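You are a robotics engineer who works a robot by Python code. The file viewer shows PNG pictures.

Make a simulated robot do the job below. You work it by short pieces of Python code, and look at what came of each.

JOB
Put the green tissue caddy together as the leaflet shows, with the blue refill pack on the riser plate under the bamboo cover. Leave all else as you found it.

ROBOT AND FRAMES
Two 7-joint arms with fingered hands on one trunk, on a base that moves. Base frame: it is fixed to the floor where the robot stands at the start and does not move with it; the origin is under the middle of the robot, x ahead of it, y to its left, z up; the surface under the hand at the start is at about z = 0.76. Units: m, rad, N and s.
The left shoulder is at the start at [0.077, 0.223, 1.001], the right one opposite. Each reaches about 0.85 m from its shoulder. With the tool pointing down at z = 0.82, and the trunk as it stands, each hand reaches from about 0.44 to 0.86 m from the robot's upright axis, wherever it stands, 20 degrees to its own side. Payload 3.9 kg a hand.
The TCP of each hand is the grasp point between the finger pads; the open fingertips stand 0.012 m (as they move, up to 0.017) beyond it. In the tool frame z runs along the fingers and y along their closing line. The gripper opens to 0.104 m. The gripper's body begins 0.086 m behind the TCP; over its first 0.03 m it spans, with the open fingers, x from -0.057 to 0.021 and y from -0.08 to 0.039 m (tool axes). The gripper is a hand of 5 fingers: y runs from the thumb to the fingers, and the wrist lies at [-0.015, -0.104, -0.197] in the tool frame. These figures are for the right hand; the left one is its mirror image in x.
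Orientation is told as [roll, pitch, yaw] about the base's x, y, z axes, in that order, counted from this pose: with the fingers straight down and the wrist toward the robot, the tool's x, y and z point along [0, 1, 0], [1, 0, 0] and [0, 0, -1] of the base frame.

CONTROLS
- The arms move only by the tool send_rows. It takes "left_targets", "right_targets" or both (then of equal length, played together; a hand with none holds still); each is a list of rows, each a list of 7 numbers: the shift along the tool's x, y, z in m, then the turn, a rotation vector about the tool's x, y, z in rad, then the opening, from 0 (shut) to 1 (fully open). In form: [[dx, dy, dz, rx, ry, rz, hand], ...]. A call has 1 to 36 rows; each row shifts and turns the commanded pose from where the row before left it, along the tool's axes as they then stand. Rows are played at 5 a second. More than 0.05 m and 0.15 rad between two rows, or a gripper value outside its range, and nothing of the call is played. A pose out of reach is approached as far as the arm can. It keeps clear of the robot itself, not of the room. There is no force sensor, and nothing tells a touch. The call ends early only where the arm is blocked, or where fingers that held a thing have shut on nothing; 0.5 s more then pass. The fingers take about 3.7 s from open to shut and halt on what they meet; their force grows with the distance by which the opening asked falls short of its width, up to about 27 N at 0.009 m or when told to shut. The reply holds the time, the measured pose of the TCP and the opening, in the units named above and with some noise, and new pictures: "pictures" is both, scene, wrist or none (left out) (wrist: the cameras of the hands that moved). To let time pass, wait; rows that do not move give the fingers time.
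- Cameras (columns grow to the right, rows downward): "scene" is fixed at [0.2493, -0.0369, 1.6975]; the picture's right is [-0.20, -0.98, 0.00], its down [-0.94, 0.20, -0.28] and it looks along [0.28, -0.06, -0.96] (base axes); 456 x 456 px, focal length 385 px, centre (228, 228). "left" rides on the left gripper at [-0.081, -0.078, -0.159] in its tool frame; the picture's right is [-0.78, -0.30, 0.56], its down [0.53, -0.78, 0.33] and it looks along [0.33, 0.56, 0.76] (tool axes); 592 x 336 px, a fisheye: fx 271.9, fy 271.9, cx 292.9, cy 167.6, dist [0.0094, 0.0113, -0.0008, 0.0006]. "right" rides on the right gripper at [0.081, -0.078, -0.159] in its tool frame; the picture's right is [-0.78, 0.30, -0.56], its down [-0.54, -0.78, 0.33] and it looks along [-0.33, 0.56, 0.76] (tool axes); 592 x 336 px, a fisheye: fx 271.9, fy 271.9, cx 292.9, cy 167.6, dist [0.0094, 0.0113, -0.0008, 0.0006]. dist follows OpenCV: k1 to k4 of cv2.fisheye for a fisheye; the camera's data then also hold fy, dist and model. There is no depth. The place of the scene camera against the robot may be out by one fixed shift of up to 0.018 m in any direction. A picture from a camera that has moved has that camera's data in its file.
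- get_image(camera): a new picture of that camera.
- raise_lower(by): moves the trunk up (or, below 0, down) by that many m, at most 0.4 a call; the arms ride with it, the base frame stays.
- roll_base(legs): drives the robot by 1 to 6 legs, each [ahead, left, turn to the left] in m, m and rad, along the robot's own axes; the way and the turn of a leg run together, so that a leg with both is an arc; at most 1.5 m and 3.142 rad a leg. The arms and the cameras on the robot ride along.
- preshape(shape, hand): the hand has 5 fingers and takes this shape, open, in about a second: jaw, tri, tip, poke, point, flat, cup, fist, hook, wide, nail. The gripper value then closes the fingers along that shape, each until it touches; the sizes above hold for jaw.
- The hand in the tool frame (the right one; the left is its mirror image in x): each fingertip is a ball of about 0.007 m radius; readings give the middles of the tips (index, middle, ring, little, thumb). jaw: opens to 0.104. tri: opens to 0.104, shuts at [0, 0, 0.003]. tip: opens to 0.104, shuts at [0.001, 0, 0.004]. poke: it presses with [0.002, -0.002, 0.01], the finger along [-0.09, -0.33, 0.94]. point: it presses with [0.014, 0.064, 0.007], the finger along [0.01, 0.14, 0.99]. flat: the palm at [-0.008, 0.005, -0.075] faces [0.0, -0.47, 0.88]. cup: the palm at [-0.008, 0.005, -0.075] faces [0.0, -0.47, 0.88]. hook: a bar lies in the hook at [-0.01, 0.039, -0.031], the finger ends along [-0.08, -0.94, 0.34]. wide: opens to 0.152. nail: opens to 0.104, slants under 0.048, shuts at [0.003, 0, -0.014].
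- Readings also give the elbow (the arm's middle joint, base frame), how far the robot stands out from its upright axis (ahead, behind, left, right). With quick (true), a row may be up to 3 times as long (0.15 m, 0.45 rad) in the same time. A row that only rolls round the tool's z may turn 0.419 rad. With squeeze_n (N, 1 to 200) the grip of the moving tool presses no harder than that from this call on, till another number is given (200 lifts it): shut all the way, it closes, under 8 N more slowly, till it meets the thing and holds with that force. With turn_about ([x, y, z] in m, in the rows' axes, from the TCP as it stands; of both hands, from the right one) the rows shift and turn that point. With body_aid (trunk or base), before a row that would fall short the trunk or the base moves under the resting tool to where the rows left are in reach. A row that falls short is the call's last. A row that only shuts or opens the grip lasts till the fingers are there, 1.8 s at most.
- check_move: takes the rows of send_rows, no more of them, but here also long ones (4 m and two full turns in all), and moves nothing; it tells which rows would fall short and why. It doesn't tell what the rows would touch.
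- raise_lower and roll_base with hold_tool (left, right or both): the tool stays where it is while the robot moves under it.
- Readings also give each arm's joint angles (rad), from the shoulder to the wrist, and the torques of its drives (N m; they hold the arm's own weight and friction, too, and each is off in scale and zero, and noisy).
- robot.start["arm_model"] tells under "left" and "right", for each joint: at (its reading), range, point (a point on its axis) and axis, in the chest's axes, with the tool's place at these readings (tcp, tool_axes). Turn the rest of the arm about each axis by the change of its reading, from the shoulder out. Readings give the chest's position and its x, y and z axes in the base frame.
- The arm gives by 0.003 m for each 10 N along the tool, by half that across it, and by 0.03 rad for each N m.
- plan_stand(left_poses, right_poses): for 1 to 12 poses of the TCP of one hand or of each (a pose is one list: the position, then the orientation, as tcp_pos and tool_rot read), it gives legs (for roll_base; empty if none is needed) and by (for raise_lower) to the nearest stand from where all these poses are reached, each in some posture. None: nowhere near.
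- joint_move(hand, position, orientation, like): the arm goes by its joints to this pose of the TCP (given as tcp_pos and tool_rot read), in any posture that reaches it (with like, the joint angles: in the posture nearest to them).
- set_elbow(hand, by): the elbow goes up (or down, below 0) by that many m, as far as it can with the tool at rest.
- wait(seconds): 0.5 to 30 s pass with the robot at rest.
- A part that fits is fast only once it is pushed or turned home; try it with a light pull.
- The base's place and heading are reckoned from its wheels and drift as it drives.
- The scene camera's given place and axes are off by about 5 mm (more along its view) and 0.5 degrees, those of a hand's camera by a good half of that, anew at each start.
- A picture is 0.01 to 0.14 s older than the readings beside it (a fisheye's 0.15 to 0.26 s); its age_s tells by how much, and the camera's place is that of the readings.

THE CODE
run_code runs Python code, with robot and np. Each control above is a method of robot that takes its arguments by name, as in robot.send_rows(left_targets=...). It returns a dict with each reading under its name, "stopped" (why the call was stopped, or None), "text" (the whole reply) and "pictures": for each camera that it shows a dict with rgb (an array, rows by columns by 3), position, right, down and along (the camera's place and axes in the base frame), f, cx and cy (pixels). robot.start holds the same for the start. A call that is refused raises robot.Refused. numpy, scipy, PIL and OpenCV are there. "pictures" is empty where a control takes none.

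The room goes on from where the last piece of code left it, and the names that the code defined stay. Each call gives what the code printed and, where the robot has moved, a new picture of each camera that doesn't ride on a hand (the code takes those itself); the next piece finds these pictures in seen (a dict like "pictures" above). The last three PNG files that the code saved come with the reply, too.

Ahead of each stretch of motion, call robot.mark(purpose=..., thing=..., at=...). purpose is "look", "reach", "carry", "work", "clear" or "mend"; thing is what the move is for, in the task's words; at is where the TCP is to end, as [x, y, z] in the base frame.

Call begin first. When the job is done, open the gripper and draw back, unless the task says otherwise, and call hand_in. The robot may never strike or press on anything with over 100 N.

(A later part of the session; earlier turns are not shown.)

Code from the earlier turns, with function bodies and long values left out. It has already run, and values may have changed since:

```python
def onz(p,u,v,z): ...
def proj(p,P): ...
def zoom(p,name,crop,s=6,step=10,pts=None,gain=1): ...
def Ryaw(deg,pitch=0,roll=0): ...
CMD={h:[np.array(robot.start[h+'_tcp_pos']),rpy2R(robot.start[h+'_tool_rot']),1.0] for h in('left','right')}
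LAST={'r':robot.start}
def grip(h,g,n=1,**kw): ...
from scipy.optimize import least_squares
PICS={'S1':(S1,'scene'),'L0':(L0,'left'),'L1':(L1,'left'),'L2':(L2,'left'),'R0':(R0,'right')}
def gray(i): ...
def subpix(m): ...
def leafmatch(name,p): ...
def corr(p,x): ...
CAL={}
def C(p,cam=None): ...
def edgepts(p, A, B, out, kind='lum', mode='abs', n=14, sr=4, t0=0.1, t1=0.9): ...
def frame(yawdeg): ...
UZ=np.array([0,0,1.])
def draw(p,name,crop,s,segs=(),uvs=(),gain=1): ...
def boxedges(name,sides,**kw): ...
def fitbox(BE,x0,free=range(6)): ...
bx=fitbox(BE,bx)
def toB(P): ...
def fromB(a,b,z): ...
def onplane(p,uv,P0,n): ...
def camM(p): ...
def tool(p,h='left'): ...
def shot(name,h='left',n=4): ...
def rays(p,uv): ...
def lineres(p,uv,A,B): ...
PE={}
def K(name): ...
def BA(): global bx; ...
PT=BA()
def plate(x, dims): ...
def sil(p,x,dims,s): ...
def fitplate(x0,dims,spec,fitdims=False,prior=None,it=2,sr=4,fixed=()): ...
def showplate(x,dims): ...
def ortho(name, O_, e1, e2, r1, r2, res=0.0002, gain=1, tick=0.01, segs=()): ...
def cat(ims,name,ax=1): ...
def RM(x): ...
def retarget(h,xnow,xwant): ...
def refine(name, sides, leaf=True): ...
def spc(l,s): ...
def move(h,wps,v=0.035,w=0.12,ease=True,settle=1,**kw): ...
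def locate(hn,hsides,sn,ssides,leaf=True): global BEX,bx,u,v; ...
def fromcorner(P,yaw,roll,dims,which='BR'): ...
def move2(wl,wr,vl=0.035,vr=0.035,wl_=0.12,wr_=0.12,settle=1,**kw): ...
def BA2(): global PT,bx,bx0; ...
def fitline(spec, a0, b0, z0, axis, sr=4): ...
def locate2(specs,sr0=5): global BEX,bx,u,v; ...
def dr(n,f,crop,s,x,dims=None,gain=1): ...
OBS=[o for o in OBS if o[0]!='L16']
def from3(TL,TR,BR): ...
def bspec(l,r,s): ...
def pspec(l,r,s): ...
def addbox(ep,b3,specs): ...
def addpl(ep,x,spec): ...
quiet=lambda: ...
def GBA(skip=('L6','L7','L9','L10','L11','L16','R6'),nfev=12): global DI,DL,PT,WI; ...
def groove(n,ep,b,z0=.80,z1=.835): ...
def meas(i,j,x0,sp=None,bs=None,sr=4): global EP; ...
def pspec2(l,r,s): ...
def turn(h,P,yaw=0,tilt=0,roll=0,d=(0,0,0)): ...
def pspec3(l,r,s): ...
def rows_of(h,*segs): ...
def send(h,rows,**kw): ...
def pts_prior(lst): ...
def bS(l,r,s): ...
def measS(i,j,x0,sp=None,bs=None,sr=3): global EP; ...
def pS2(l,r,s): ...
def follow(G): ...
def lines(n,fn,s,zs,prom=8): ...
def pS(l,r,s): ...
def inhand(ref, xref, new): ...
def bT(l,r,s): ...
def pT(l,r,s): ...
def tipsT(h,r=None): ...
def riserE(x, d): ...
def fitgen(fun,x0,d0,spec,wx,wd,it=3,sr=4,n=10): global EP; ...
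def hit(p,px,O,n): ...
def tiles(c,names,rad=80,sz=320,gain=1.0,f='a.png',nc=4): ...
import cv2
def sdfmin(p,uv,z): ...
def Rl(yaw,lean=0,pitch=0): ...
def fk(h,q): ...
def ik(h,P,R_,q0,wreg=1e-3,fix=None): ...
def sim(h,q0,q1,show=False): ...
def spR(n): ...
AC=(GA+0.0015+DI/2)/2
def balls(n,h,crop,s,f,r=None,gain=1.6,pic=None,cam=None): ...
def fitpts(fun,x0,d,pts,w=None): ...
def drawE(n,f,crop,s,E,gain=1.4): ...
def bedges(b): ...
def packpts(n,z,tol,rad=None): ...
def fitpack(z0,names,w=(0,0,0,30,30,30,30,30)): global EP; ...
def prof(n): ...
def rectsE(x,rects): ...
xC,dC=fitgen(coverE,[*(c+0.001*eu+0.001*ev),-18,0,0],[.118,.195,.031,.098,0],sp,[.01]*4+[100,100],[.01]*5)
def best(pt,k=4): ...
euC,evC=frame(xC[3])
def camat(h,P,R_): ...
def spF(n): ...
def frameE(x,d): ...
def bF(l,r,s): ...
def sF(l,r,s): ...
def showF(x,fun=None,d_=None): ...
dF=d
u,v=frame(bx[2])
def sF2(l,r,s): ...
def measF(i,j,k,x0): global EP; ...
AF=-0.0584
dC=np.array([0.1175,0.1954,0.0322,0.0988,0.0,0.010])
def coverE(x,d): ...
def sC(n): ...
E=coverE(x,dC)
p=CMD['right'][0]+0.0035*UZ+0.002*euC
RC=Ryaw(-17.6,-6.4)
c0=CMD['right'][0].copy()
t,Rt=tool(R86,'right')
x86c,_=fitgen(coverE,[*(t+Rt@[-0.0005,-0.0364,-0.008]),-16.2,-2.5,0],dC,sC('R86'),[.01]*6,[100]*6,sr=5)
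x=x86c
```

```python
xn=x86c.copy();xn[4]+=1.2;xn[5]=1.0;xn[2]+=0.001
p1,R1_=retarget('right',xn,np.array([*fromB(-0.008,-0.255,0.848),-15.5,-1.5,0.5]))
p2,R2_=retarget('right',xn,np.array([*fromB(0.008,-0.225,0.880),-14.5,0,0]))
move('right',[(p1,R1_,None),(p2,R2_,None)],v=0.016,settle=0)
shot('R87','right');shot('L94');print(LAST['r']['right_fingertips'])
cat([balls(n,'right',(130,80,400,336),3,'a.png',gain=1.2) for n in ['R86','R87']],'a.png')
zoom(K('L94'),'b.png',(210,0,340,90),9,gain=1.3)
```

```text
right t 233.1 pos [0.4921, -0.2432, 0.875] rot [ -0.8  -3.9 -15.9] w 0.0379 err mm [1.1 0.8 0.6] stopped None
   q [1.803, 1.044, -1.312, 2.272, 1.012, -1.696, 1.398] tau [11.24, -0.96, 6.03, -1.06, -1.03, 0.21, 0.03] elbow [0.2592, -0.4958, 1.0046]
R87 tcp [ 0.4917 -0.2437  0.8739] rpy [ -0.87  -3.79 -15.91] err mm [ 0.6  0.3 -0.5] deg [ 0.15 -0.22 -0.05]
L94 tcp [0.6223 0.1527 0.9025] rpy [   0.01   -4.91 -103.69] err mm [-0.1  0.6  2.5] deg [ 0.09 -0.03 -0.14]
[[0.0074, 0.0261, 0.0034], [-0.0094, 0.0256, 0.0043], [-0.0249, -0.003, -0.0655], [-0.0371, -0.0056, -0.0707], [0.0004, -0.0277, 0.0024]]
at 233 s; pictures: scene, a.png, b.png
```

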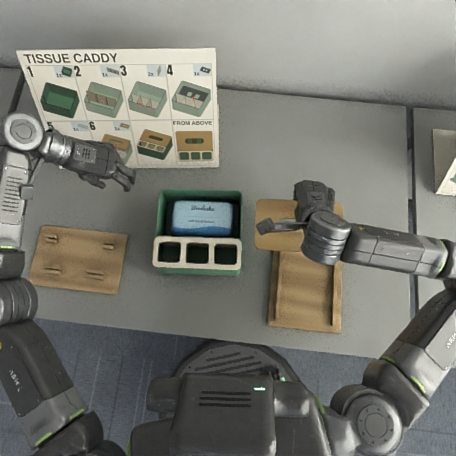

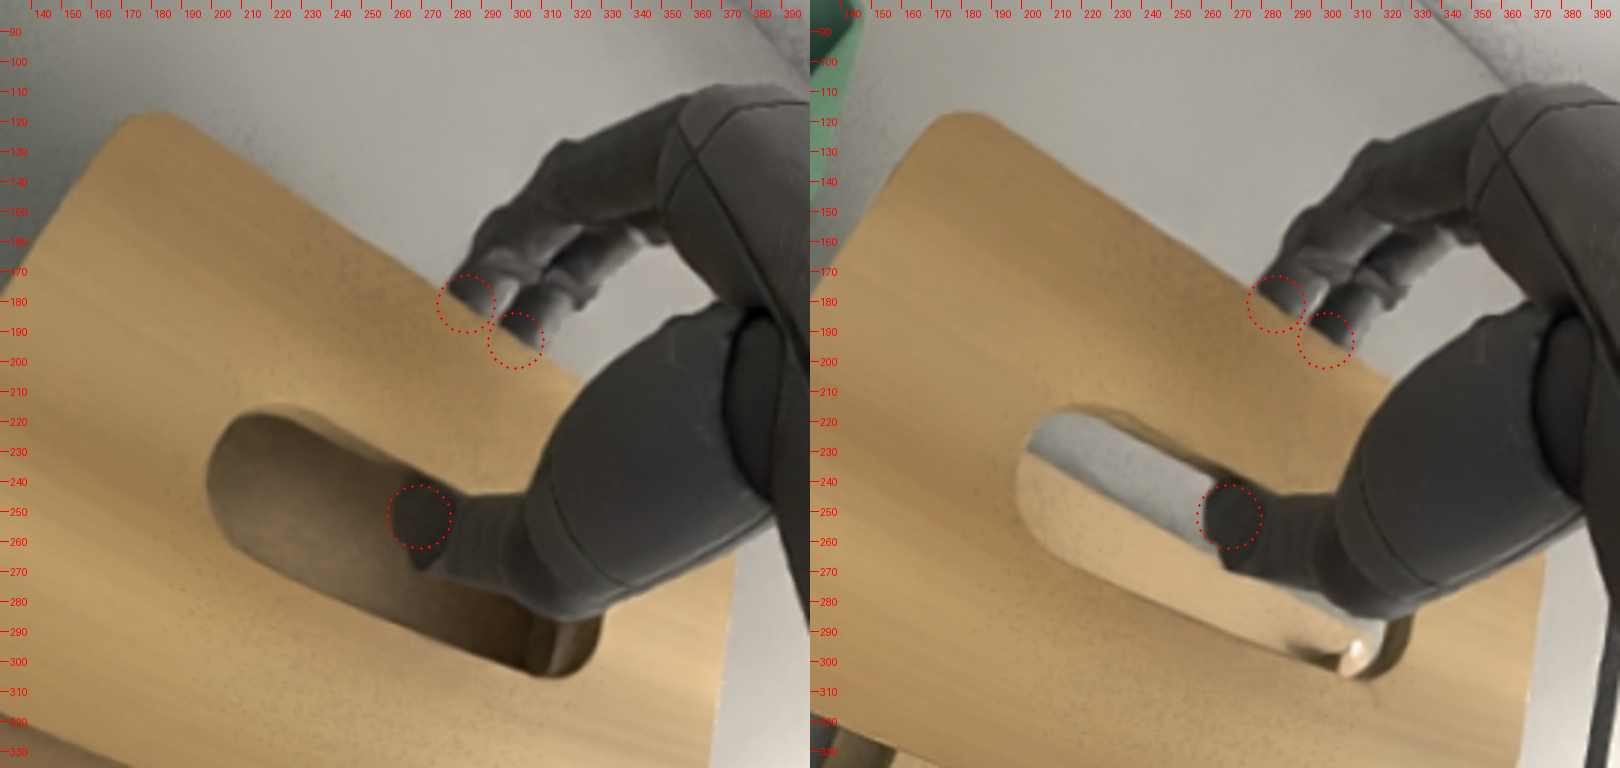

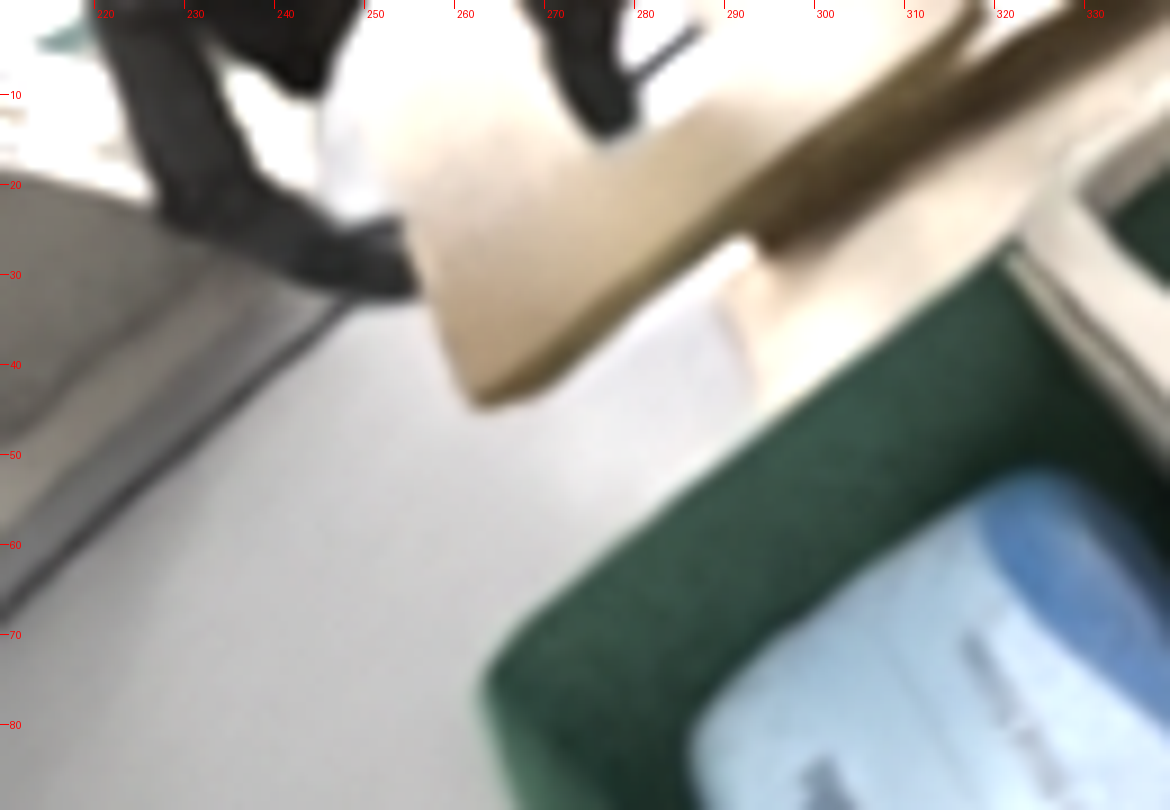

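```python
locate2({'L89':[('ileft',.45,.9),('far',.15,.85),('right',.15,.55)],'R80':[('iright',.12,.45),('left',.62,.92),('far',.1,.4)],'S74':[('far',.1,.8),('right',.1,.5),('left',.5,.93)]},sr0=3)
xFs,_=fitgen(frameE,[*fromB(AF,0,0.8605),bx[2],0,0],dF,[('L89','near',.1,.7,'red','fall'),('L89','B_left',.2,.8,'red','fall'),('L89','l_left',.2,.8,'red','rise'),('L89','m_left',.2,.8,'red','rise'),('L89','r_left',.2,.8,'red','rise'),('L89','l_far',.2,.6,'red','rise'),('L89','m_far',.2,.6,'red','rise')]+[e for e in sF2('x','R80','S74') if e[0]!='x'],[.01]*6,[100]*7,sr=3);showF(xFs)
xn=np.array([*fromB(0.008,-0.225,0.880),-14.5,0,0])
xw=np.array([*fromB(AC+0.0005,0,0.879),bx[2],0,0])
p,R_=retarget('right',xn,xw)
c0=CMD['right'][0].copy()
move('right',[(c0+0.02*v+0.008*u+0.008*UZ,None,None),(p-0.02*v+0.009*UZ,R_,None),(p,R_,None)],v=0.02,settle=2)
shot('R88','right');shot('L95');shot('S76','scene');print(LAST['r']['right_fingertips']);EP=[]
def drawC(l,r,s,x):
    E=coverE(x,dC);E={k:E[k] for k in E if 'sB' not in k}
    drawE(r,'a.png',(20,70,420,336),3.2,E,gain=1.2);drawE(l,'b.png',(220,0,460,200),5,E,gain=1.2);drawE(s,'c.png',(140,165,260,285),7,E,gain=1.1)
drawC('L95','R88','S76',xw)
```

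```text
L89 7
R80 63
box [  0.501   -0.0148 -13.0738] [('L89', [0.7, 0.1, -0.5, 0.5, -1.7, -1.4]), ('R80', [0.3, -0.5, 0.0, -0.4, 1.8, -2.6])] [('L89', 'ileft', 10, 0.02), ('L89', 'far', 10, -0.01), ('L89', 'right', 10, 0.02), ('R80', 'iright', 10, -0.14), ('R80', 'left', 10, -0.18), ('R80', 'far', 10, -0.01), ('S74', 'far', 10, 0.09), ('S74', 'right', 10, -0.41), ('S74', 'left', 10, -0.62)]
pose [  0.4436  -0.       0.8619 -13.4193  -1.2703   0.0654] dims [ 0.0693  0.1961  0.0626  0.0481  0.0521 -0.0002  0.0051] sd [0.0001 0.0002 0.0001 0.1112 0.4544 0.122  0.     0.     0.     0.     0.     0.     0.    ]
[('L89', 'near', 8, -0.3), ('L89', 'B_left', 7, 0.09), ('L89', 'l_left', 10, -0.29), ('L89', 'm_left', 10, 0.19), ('L89', 'r_left', 10, 0.52), ('L89', 'l_far', 10, -0.09), ('L89', 'm_far', 10, 0.01), ('R80', 'B_right', 10, 0.37), ('R80', 'near', 10, 0.38), ('R80', 'r_right', 10, -0.52), ('S74', 'near', 10, -0.59), ('S74', 'right', 10, 0.4), ('S74', 'left', 10, -0.19), ('S74', 'l_near', 10, 0.14), ('S74', 'm_near', 10, -0.15), ('S74', 'r_near', 10, -0.3), ('S74', 'r_right', 10, 0.59), ('S74', 'l_left', 10, 0.58)]
centre [-0.0593  0.0014  0.8619] dyaw -0.35 [[-0.0241, 0.0992, 0.8628], [-0.0252, -0.0969, 0.8625], [-0.0945, -0.0965, 0.861], [-0.0933, 0.0996, 0.8612]]
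right t 237.1 pos [0.5694, -0.03, 0.874] rot [ -1.   -3.6 -14.4] w 0.0369 err mm [0.4 0.2 0.6] stopped None
   q [1.852, 0.319, -1.419, 1.761, 0.92, -1.787, 1.559] tau [16.7, -0.33, 7.07, 0.19, -0.98, 0.16, -0.05] elbow [0.3938, -0.3051, 1.0198]
R88 tcp [ 0.5693 -0.0308  0.8735] rpy [ -1.06  -3.65 -14.41] err mm [ 0.3 -0.6  0.2] deg [ 0.01 -0.04  0.02]
L95 tcp [0.6217 0.154  0.9017] rpy [   0.09   -5.05 -103.64] err mm [-0.6  1.8  1.7] deg [-0.07 -0.08 -0.09]
[[0.0093, 0.0259, 0.0041], [-0.0094, 0.0256, 0.0043], [-0.0249, -0.003, -0.0655], [-0.0371, -0.0056, -0.0707], [0.0004, -0.0277, 0.0024]]
at 237 s; pictures: scene, a.png, b.png, c.png
```

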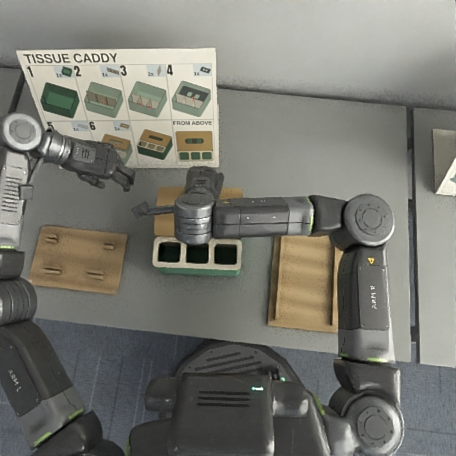

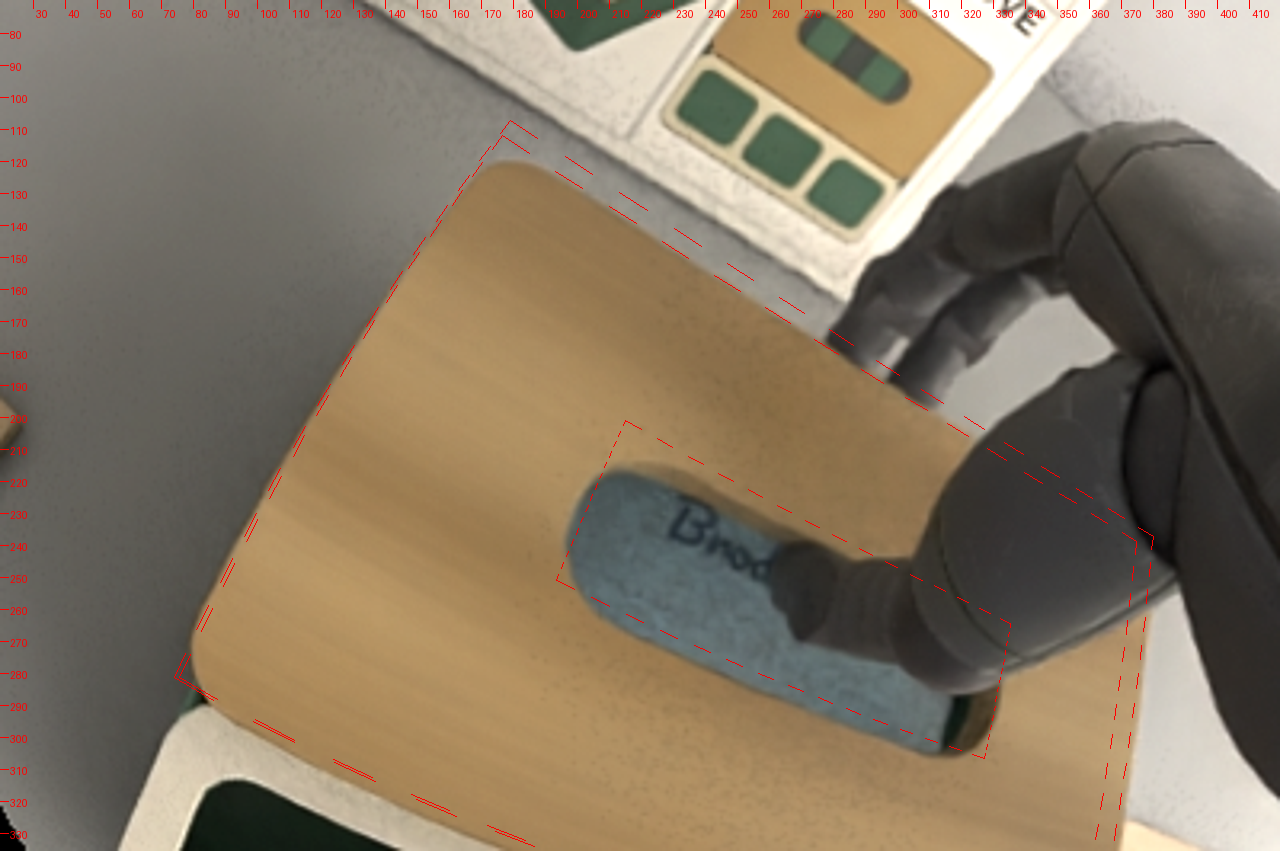

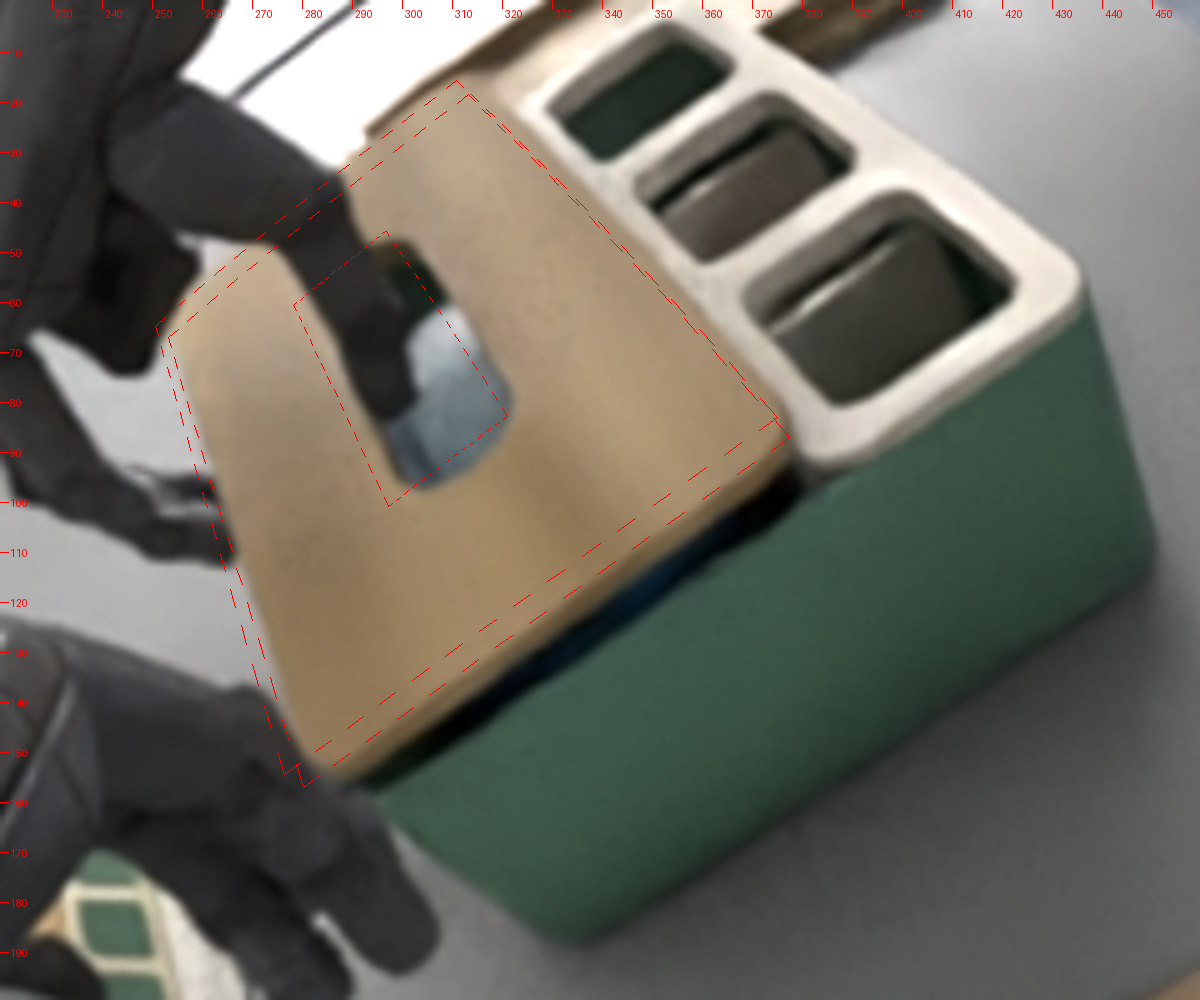

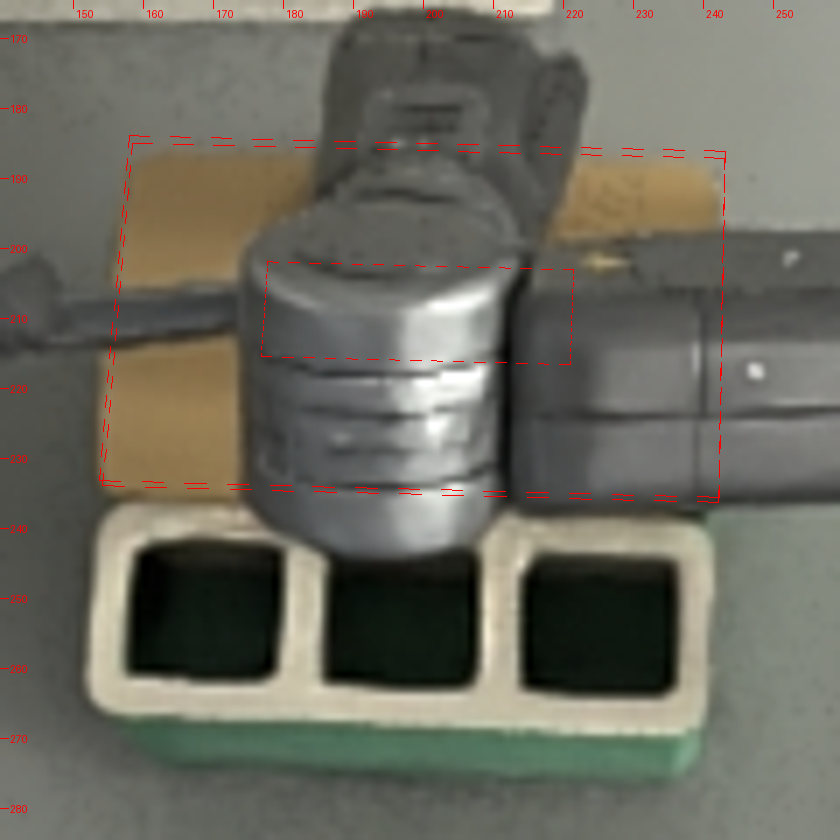

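```python
bx[:3]=[0.5008,-0.0143,-13.35];u,v=frame(bx[2]);showF(xFs)
def likecam(n,ref,boxes):
    # left camera is physically still: take ref's calibrated pose, refine by patch matching on static parts
    p0=K(ref);g0=gray(p0['rgb']);g1=gray(PICS[n][0]['rgb']);o=[]
    for x,y in boxes:
        mx,i,j=subpix(cv2.matchTemplate(g1[y-14:y+15,x-14:x+15],g0[y-10:y+11,x-10:x+11],cv2.TM_CCOEFF_NORMED))
        if mx>0.9: o.append((x,y,i-4,j-4))
    o=np.array(o);P=np.array([onz(p0,x,y,0.84) for x,y in o[:,:2]])
    def f(y):
        q=corr(PICS[n][0],CAL['left']+y*1e-3);return np.r_[(proj(q,P)-o[:,:2]-o[:,2:]).ravel()/.2,(q['position']-p0['position'])/.0003]
    PE[n]=least_squares(f,np.zeros(6),loss='soft_l1').x*1e-3;print('shifts',o[:,2:].round(2).tolist())
BXS=[(385,33),(417,58),(395,78),(432,58),(439,215),(545,150),(334,186),(470,220),(545,200)]
def alignR(n,spec):
    leafmatch(n,C(*PICS[n]));ob=[o for o in OBS if o[0]==n and o[1] in PT];E=frameE(xFs,dF);ps=np.array([.0008]*3+[.003]*3)
    for it in range(2):
        ee=[(s,edgepts(K(n),*E[s],kind='red',mode=md,t0=a,t1=b,sr=4,n=8)) for s,a,b,md in spec]
        def f(y):
            q=corr(PICS[n][0],CAL['right']+y*ps);r=[y]+[lineres(q,uv,*E[s][:2])/1.2 for s,uv in ee if len(uv)]
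            if ob: r.append(((proj(q,np.array([PT[o[1]] for o in ob]))-np.array([o[2] for o in ob]))/.7).ravel())
            return np.concatenate(r)
        PE[n]=least_squares(f,np.zeros(6),loss='soft_l1').x*ps
    print(n,(PE[n]*1000).round(1),[(s,len(uv)) for s,uv in ee])
def coverE(x,d): return rectsE(x,[('',[0,0],d[0],d[1],0),('s',[d[4],0],d[2],d[3],0),('B',[0,0],d[0],d[1],-d[5])])
dC[5]=0.006
def sC3(l,r,s): return [(r,'far',.1,.33,'rb','fall'),(r,'left',.12,.88,'rb','fall'),(r,'right',.35,.7,'rb','fall'),(r,'near',.72,.88,'blue','rise'),(r,'s_near',.2,.7,'red','rise'),(r,'s_left',.47,.53,'red','rise'),
  (l,'far',.1,.22,'blue','rise'),(l,'far',.55,.8,'rb','fall'),(l,'near',.4,.9,'blue','rise'),(l,'B_left',.15,.85,'red','fall'),(l,'right',.12,.3,'blue','rise'),(l,'s_near',.3,.8,'rb','rise'),
  (s,'far',.08,.25,'rb','fall'),(s,'far',.8,.92,'rb','fall'),(s,'left',.65,.9,'red','fall'),(s,'left',.1,.35,'red','fall'),(s,'right',.1,.18,'blue','rise')]
def measC(i,j,k,x0,wd=[100]*6,sr=4):
    l,r,s='L%d'%i,'R%d'%j,'S%d'%k
    if l not in PICS: shot(l);shot(r,'right');shot(s,'scene')
    likecam(l,'L89',BXS);alignR(r,[('left',.55,.8,'fall'),('l_far',.25,.7,'rise')])
    x,d=fitgen(coverE,x0,dC,sC3(l,r,s),[.01]*6,wd,sr=sr);showF(x,coverE,d);drawC(l,r,s,x)
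    t,Rt=tool(PICS[r][0],'right');print('in hand',(Rt.T@(x[:3]-t)).round(4));return x,d
x0=xw.copy();x0[:3]+=-0.002*u+0.001*v
x88,d=measC(95,88,76,x0,wd=[2,3,2,2,3,1])
```

```text
centre [-0.0589  0.0007  0.8619] dyaw -0.07 [[-0.0242, 0.0987, 0.8628], [-0.0244, -0.0974, 0.8625], [-0.0937, -0.0973, 0.861], [-0.0934, 0.0988, 0.8612]]
shifts [[0.08, -0.59], [-0.05, -0.98], [-1.35, -0.31], [-0.0, -0.76], [-0.2, -0.63], [-0.37, -0.56], [0.61, -0.79], [0.16, -0.44], [0.99, 1.01]]
R88 20
R88 [-1.9 -0.4 -1.8  0.8 -0.7 -1.5] [('left', 7), ('l_far', 4)]
pose [  0.5328  -0.0195   0.8775 -13.6808   1.0107  -2.1558] dims [ 0.1188  0.196   0.0325  0.1002 -0.0003  0.0044] sd [0.0001 0.0002 0.0004 0.1258 0.3533 0.212  0.0004 0.0003 0.0005 0.0005 0.0003 0.0008]
[('R88', 'far', 10, -0.1), ('R88', 'left', 10, -0.15), ('R88', 'right', 8, -0.23), ('R88', 'near', 8, -0.31), ('R88', 's_near', 10, -0.34), ('R88', 's_left', 10, -0.11), ('L95', 'far', 10, -0.3), ('L95', 'far', 10, -0.29), ('L95', 'near', 10, 0.46), ('L95', 'B_left', 10, 0.01), ('L95', 'right', 7, 0.7), ('L95', 's_near', 10, 0.79), ('S76', 'far', 10, 0.3), ('S76', 'far', 10, 0.25), ('S76', 'left', 10, 0.62), ('S76', 'left', 10, 0.24), ('S76', 'right', 10, -0.26)]
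centre [0.0324 0.0024 0.8775] dyaw -0.33 [[0.0922, 0.0999, 0.8728], [0.0912, -0.0959, 0.8802], [-0.0275, -0.0952, 0.8823], [-0.0265, 0.1006, 0.8749]]
in hand [ 0.0018 -0.0378 -0.0064]
at 237 s; pictures: a.png, b.png, c.png
```

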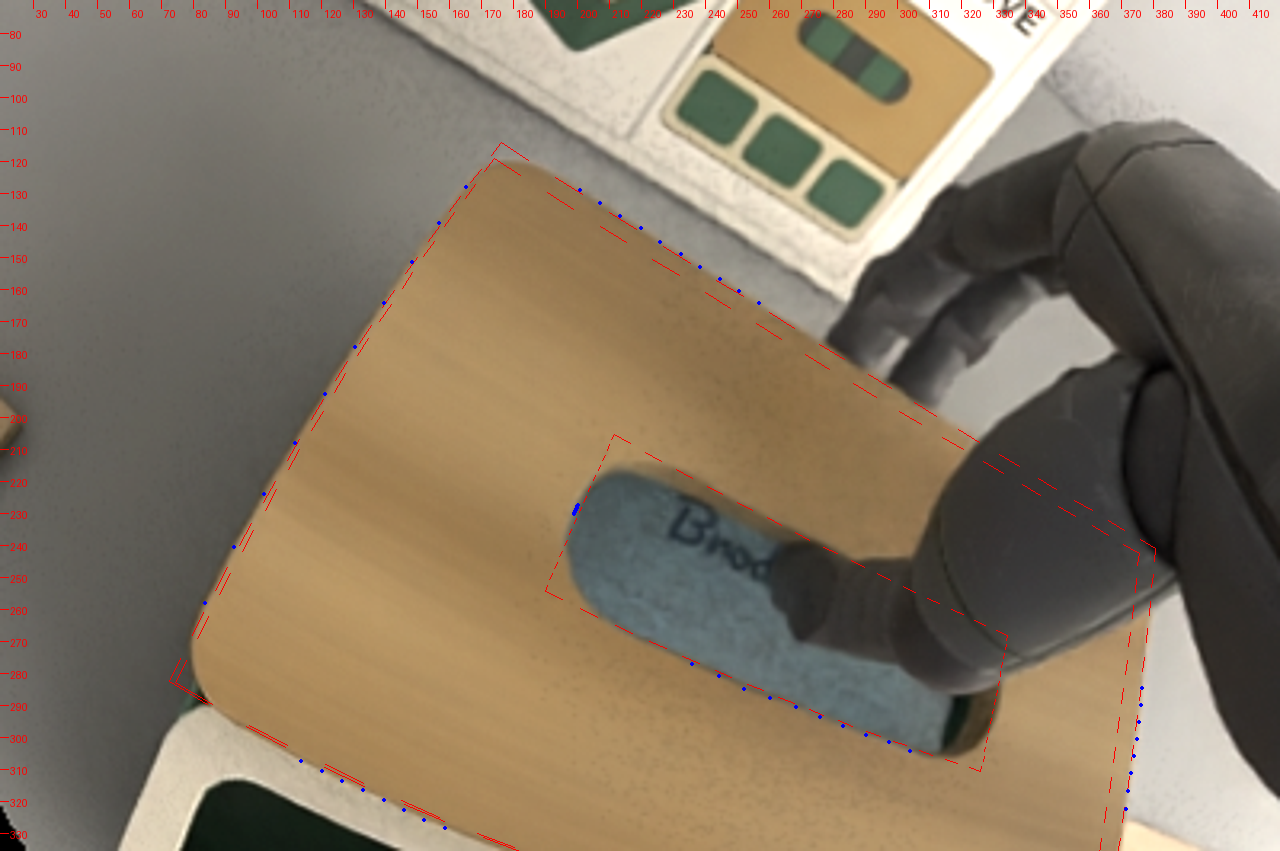

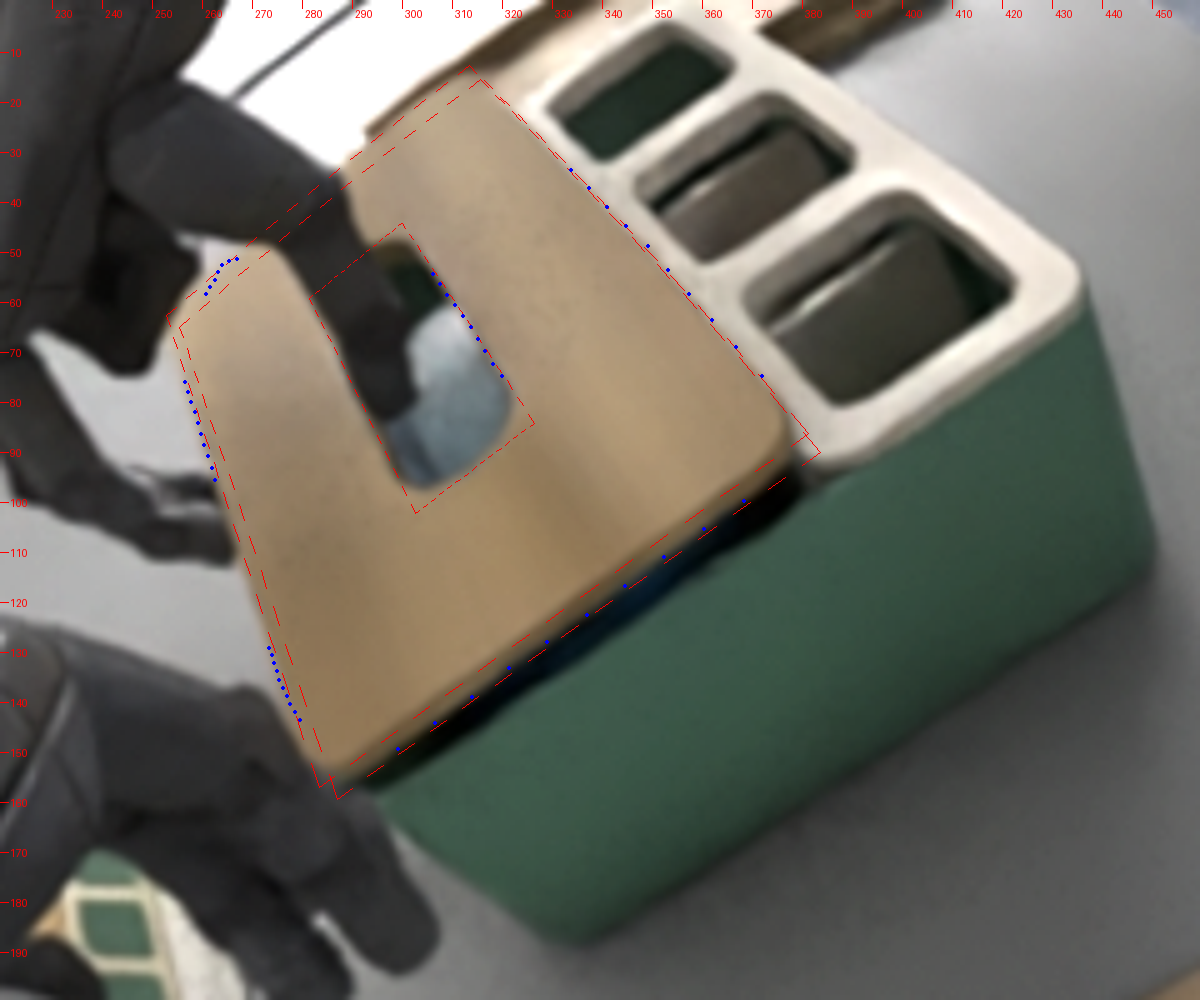

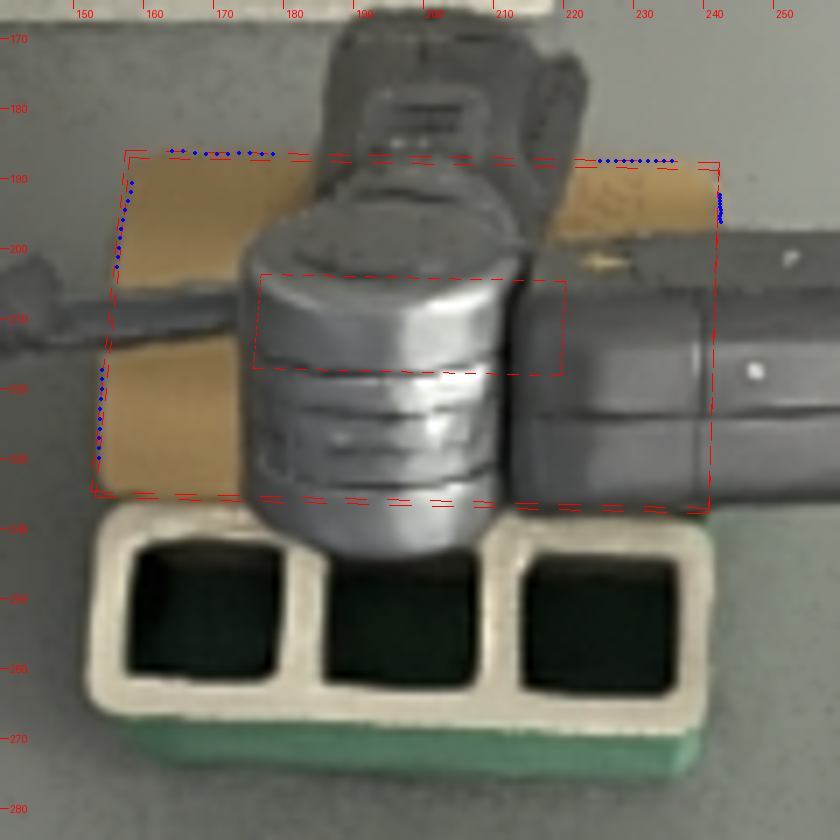

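```python
dC=d.copy();dC[5]=0.0055
xe=x88.copy();xe[4]*=0.8;xe[5]*=0.8
xw=np.array([*fromB(0.0358,0.0003,0.8705),bx[2]-0.05,0,0])
p,R_=retarget('right',xe,xw)
move('right',[(p+0.003*UZ,R_,None),(p,R_,None)],v=0.004,w=0.03,settle=1)
x89,_=measC(96,89,77,xw);print(LAST['r']['right_fingertips'])
```

```text
right t 238.3 pos [0.5712, -0.0331, 0.8683] rot [  0.6  -4.1 -14.2] w 0.037 err mm [-0.8 -0.4  1.5] stopped None
   q [1.833, 0.34, -1.421, 1.784, 0.895, -1.758, 1.571] tau [16.79, 0.27, 7.45, -0.06, -0.95, 0.12, -0.06] elbow [0.3932, -0.3143, 1.0091]
L96 tcp [0.6217 0.1539 0.9017] rpy [   0.09   -5.04 -103.65] err mm [-0.6  1.7  1.7] deg [-0.06 -0.08 -0.1 ]
R89 tcp [ 0.5703 -0.0328  0.8656] rpy [  0.5   -4.08 -14.26] err mm [-1.6 -0.1 -1.2] deg [-0.08  0.35  0.  ]
shifts [[0.14, -0.53], [0.08, -0.89], [-1.34, -0.33], [0.13, -0.71], [-0.21, -0.75], [-0.31, -0.62], [0.39, -0.81], [-0.2, -0.61], [1.06, 0.89]]
R89 15
R89 [-0.8 -0.9 -1.3  0.7 -0.1 -0.5] [('left', 6), ('l_far', 2)]
pose [  0.5348  -0.0227   0.8703 -13.244    0.7735  -0.5004] dims [ 0.1188  0.196   0.0325  0.1002 -0.0003  0.0055] sd [0.0001 0.0001 0.0001 0.0831 0.2036 0.0798 0.     0.     0.     0.     0.     0.    ]
[('R89', 'far', 10, 0.1), ('R89', 'left', 10, 0.4), ('R89', 'right', 9, -0.19), ('R89', 'near', 8, -0.04), ('R89', 's_near', 10, -0.54), ('R89', 's_left', 10, -0.29), ('L96', 'far', 10, -0.2), ('L96', 'far', 10, -0.3), ('L96', 'near', 10, 0.4), ('L96', 'B_left', 10, 0.34), ('L96', 'right', 8, 0.35), ('L96', 's_near', 10, 0.79), ('S77', 'far', 10, 0.19), ('S77', 'far', 10, 0.1), ('S77', 'left', 10, 0.0), ('S77', 'left', 10, -0.19), ('S77', 'right', 10, 0.5)]
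centre [ 0.035  -0.0003  0.8703] dyaw 0.11 [[0.0942, 0.0978, 0.8686], [0.0946, -0.0982, 0.8703], [-0.0242, -0.0984, 0.8719], [-0.0245, 0.0976, 0.8702]]
in hand [ 0.0012 -0.0365 -0.0073]
[[0.0093, 0.0259, 0.0041], [-0.0094, 0.0256, 0.0043], [-0.0249, -0.003, -0.0655], [-0.0371, -0.0056, -0.0707], [0.0004, -0.0277, 0.0024]]
at 238 s; pictures: scene, a.png, b.png, c.png
```

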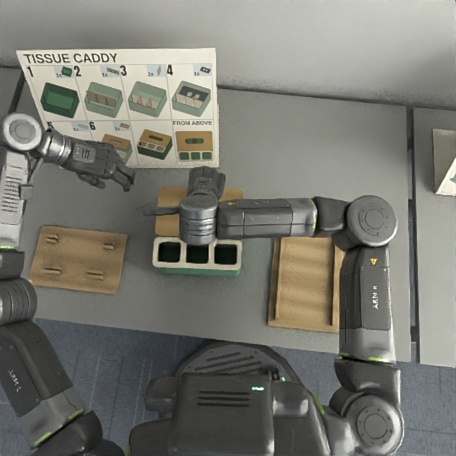

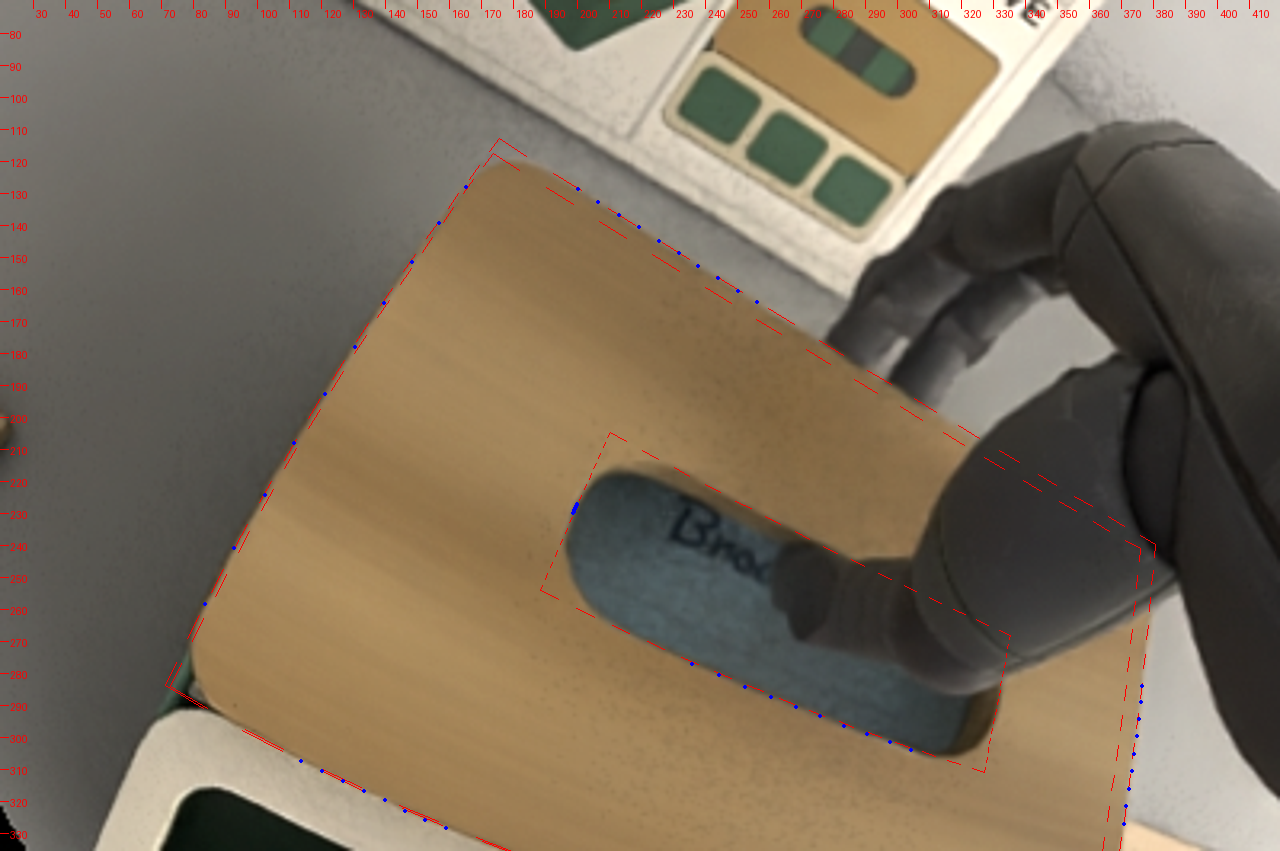

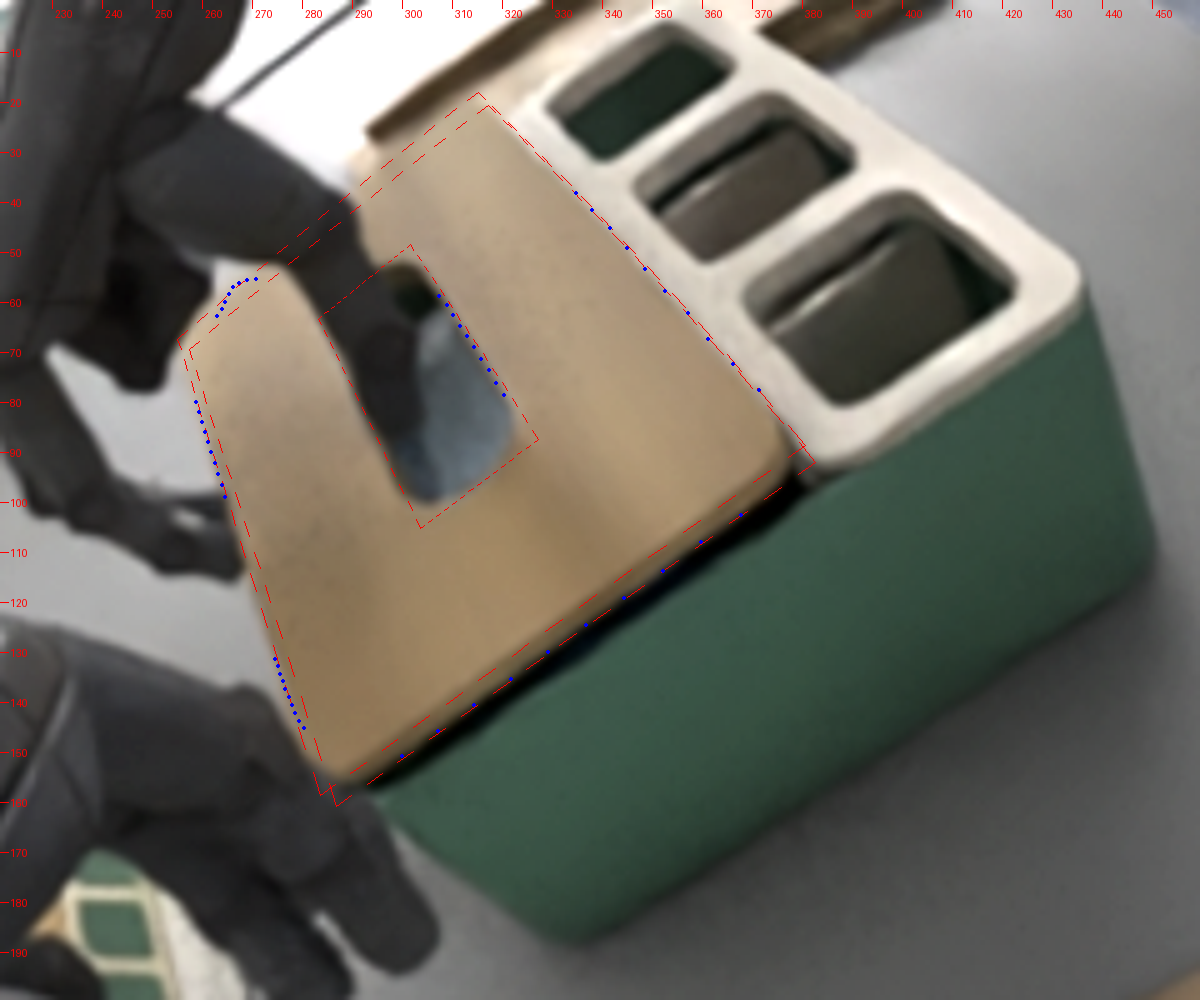

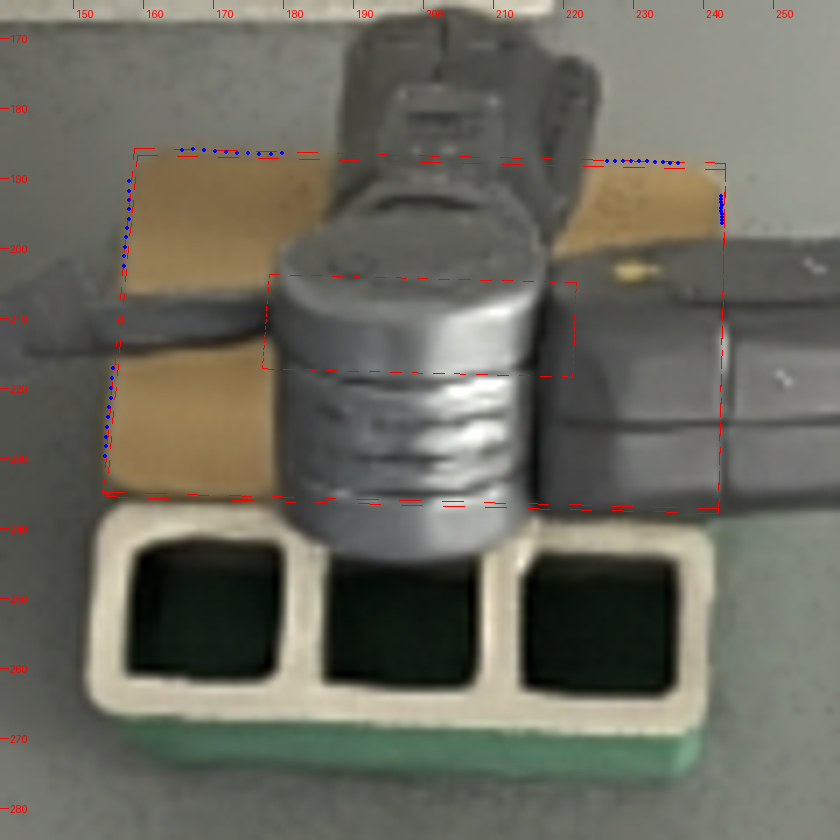

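```python
w_=turn('right',x89[:3],tilt=-0.3,roll=0.3,d=(0.0005,0.0007,-0.003))
move('right',[w_,(w_[0]-0.0065*UZ,None,None)],v=0.003,settle=1)
xw[2]=0.8615;x90,_=measC(97,90,78,xw);print(LAST['r']['right_fingertips'])
```

```text
right t 239.8 pos [0.5733, -0.031, 0.8606] rot [  1.   -4.7 -14.3] w 0.0377 err mm [0.6 1.2 3.1] stopped None
   q [1.819, 0.344, -1.428, 1.789, 0.873, -1.745, 1.581] tau [14.38, -1.16, 5.5, -0.06, -0.32, 0.06, -0.13] elbow [0.3921, -0.317, 1.0106]
L97 tcp [0.6215 0.1539 0.9016] rpy [   0.1    -5.04 -103.65] err mm [-0.8  1.7  1.6] deg [-0.07 -0.09 -0.1 ]
R90 tcp [ 0.5726 -0.0325  0.8601] rpy [  0.85  -4.7  -14.27] err mm [-0.  -0.4  2.6] deg [-0.12  0.02  0.02]
shifts [[-0.2, -0.4], [-0.07, -0.63], [-0.71, -0.01], [-0.22, -0.47], [-0.27, -0.47], [0.06, -0.5], [-0.09, -0.64], [0.12, -0.29], [-0.96, -2.02]]
R90 15
R90 [-0.8 -0.6 -1.6  0.5 -1.3  0.6] [('left', 5), ('l_far', 1)]
pose [  0.5359  -0.0233   0.8664 -12.1088   0.9844   0.2088] dims [ 0.1188  0.196   0.0325  0.1002 -0.0003  0.0055] sd [0.0001 0.0001 0.0001 0.0815 0.2013 0.0806 0.     0.     0.     0.     0.     0.    ]
[('R90', 'far', 10, 0.18), ('R90', 'left', 10, 0.28), ('R90', 'right', 9, -0.09), ('R90', 'near', 6, -0.04), ('R90', 's_near', 10, -0.21), ('R90', 's_left', 10, -0.43), ('L97', 'far', 10, -0.34), ('L97', 'far', 10, -0.32), ('L97', 'near', 10, -0.49), ('L97', 'B_left', 10, 0.36), ('L97', 'right', 4, 0.33), ('L97', 's_near', 10, 0.56), ('S78', 'far', 10, -0.09), ('S78', 'far', 10, 0.12), ('S78', 'left', 10, 0.05), ('S78', 'left', 10, 0.09), ('S78', 'right', 10, 0.2)]
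centre [ 0.0362 -0.0007  0.8664] dyaw 1.24 [[0.0934, 0.0985, 0.8657], [0.0977, -0.0974, 0.865], [-0.021, -0.1, 0.867], [-0.0253, 0.096, 0.8678]]
in hand [-0.     -0.0373 -0.0094]
[[0.0093, 0.0259, 0.0041], [-0.0094, 0.0256, 0.0043], [-0.0249, -0.003, -0.0655], [-0.0371, -0.0056, -0.0707], [-0.0013, -0.0281, 0.0031]]
at 240 s; pictures: scene, a.png, b.png, c.png
```

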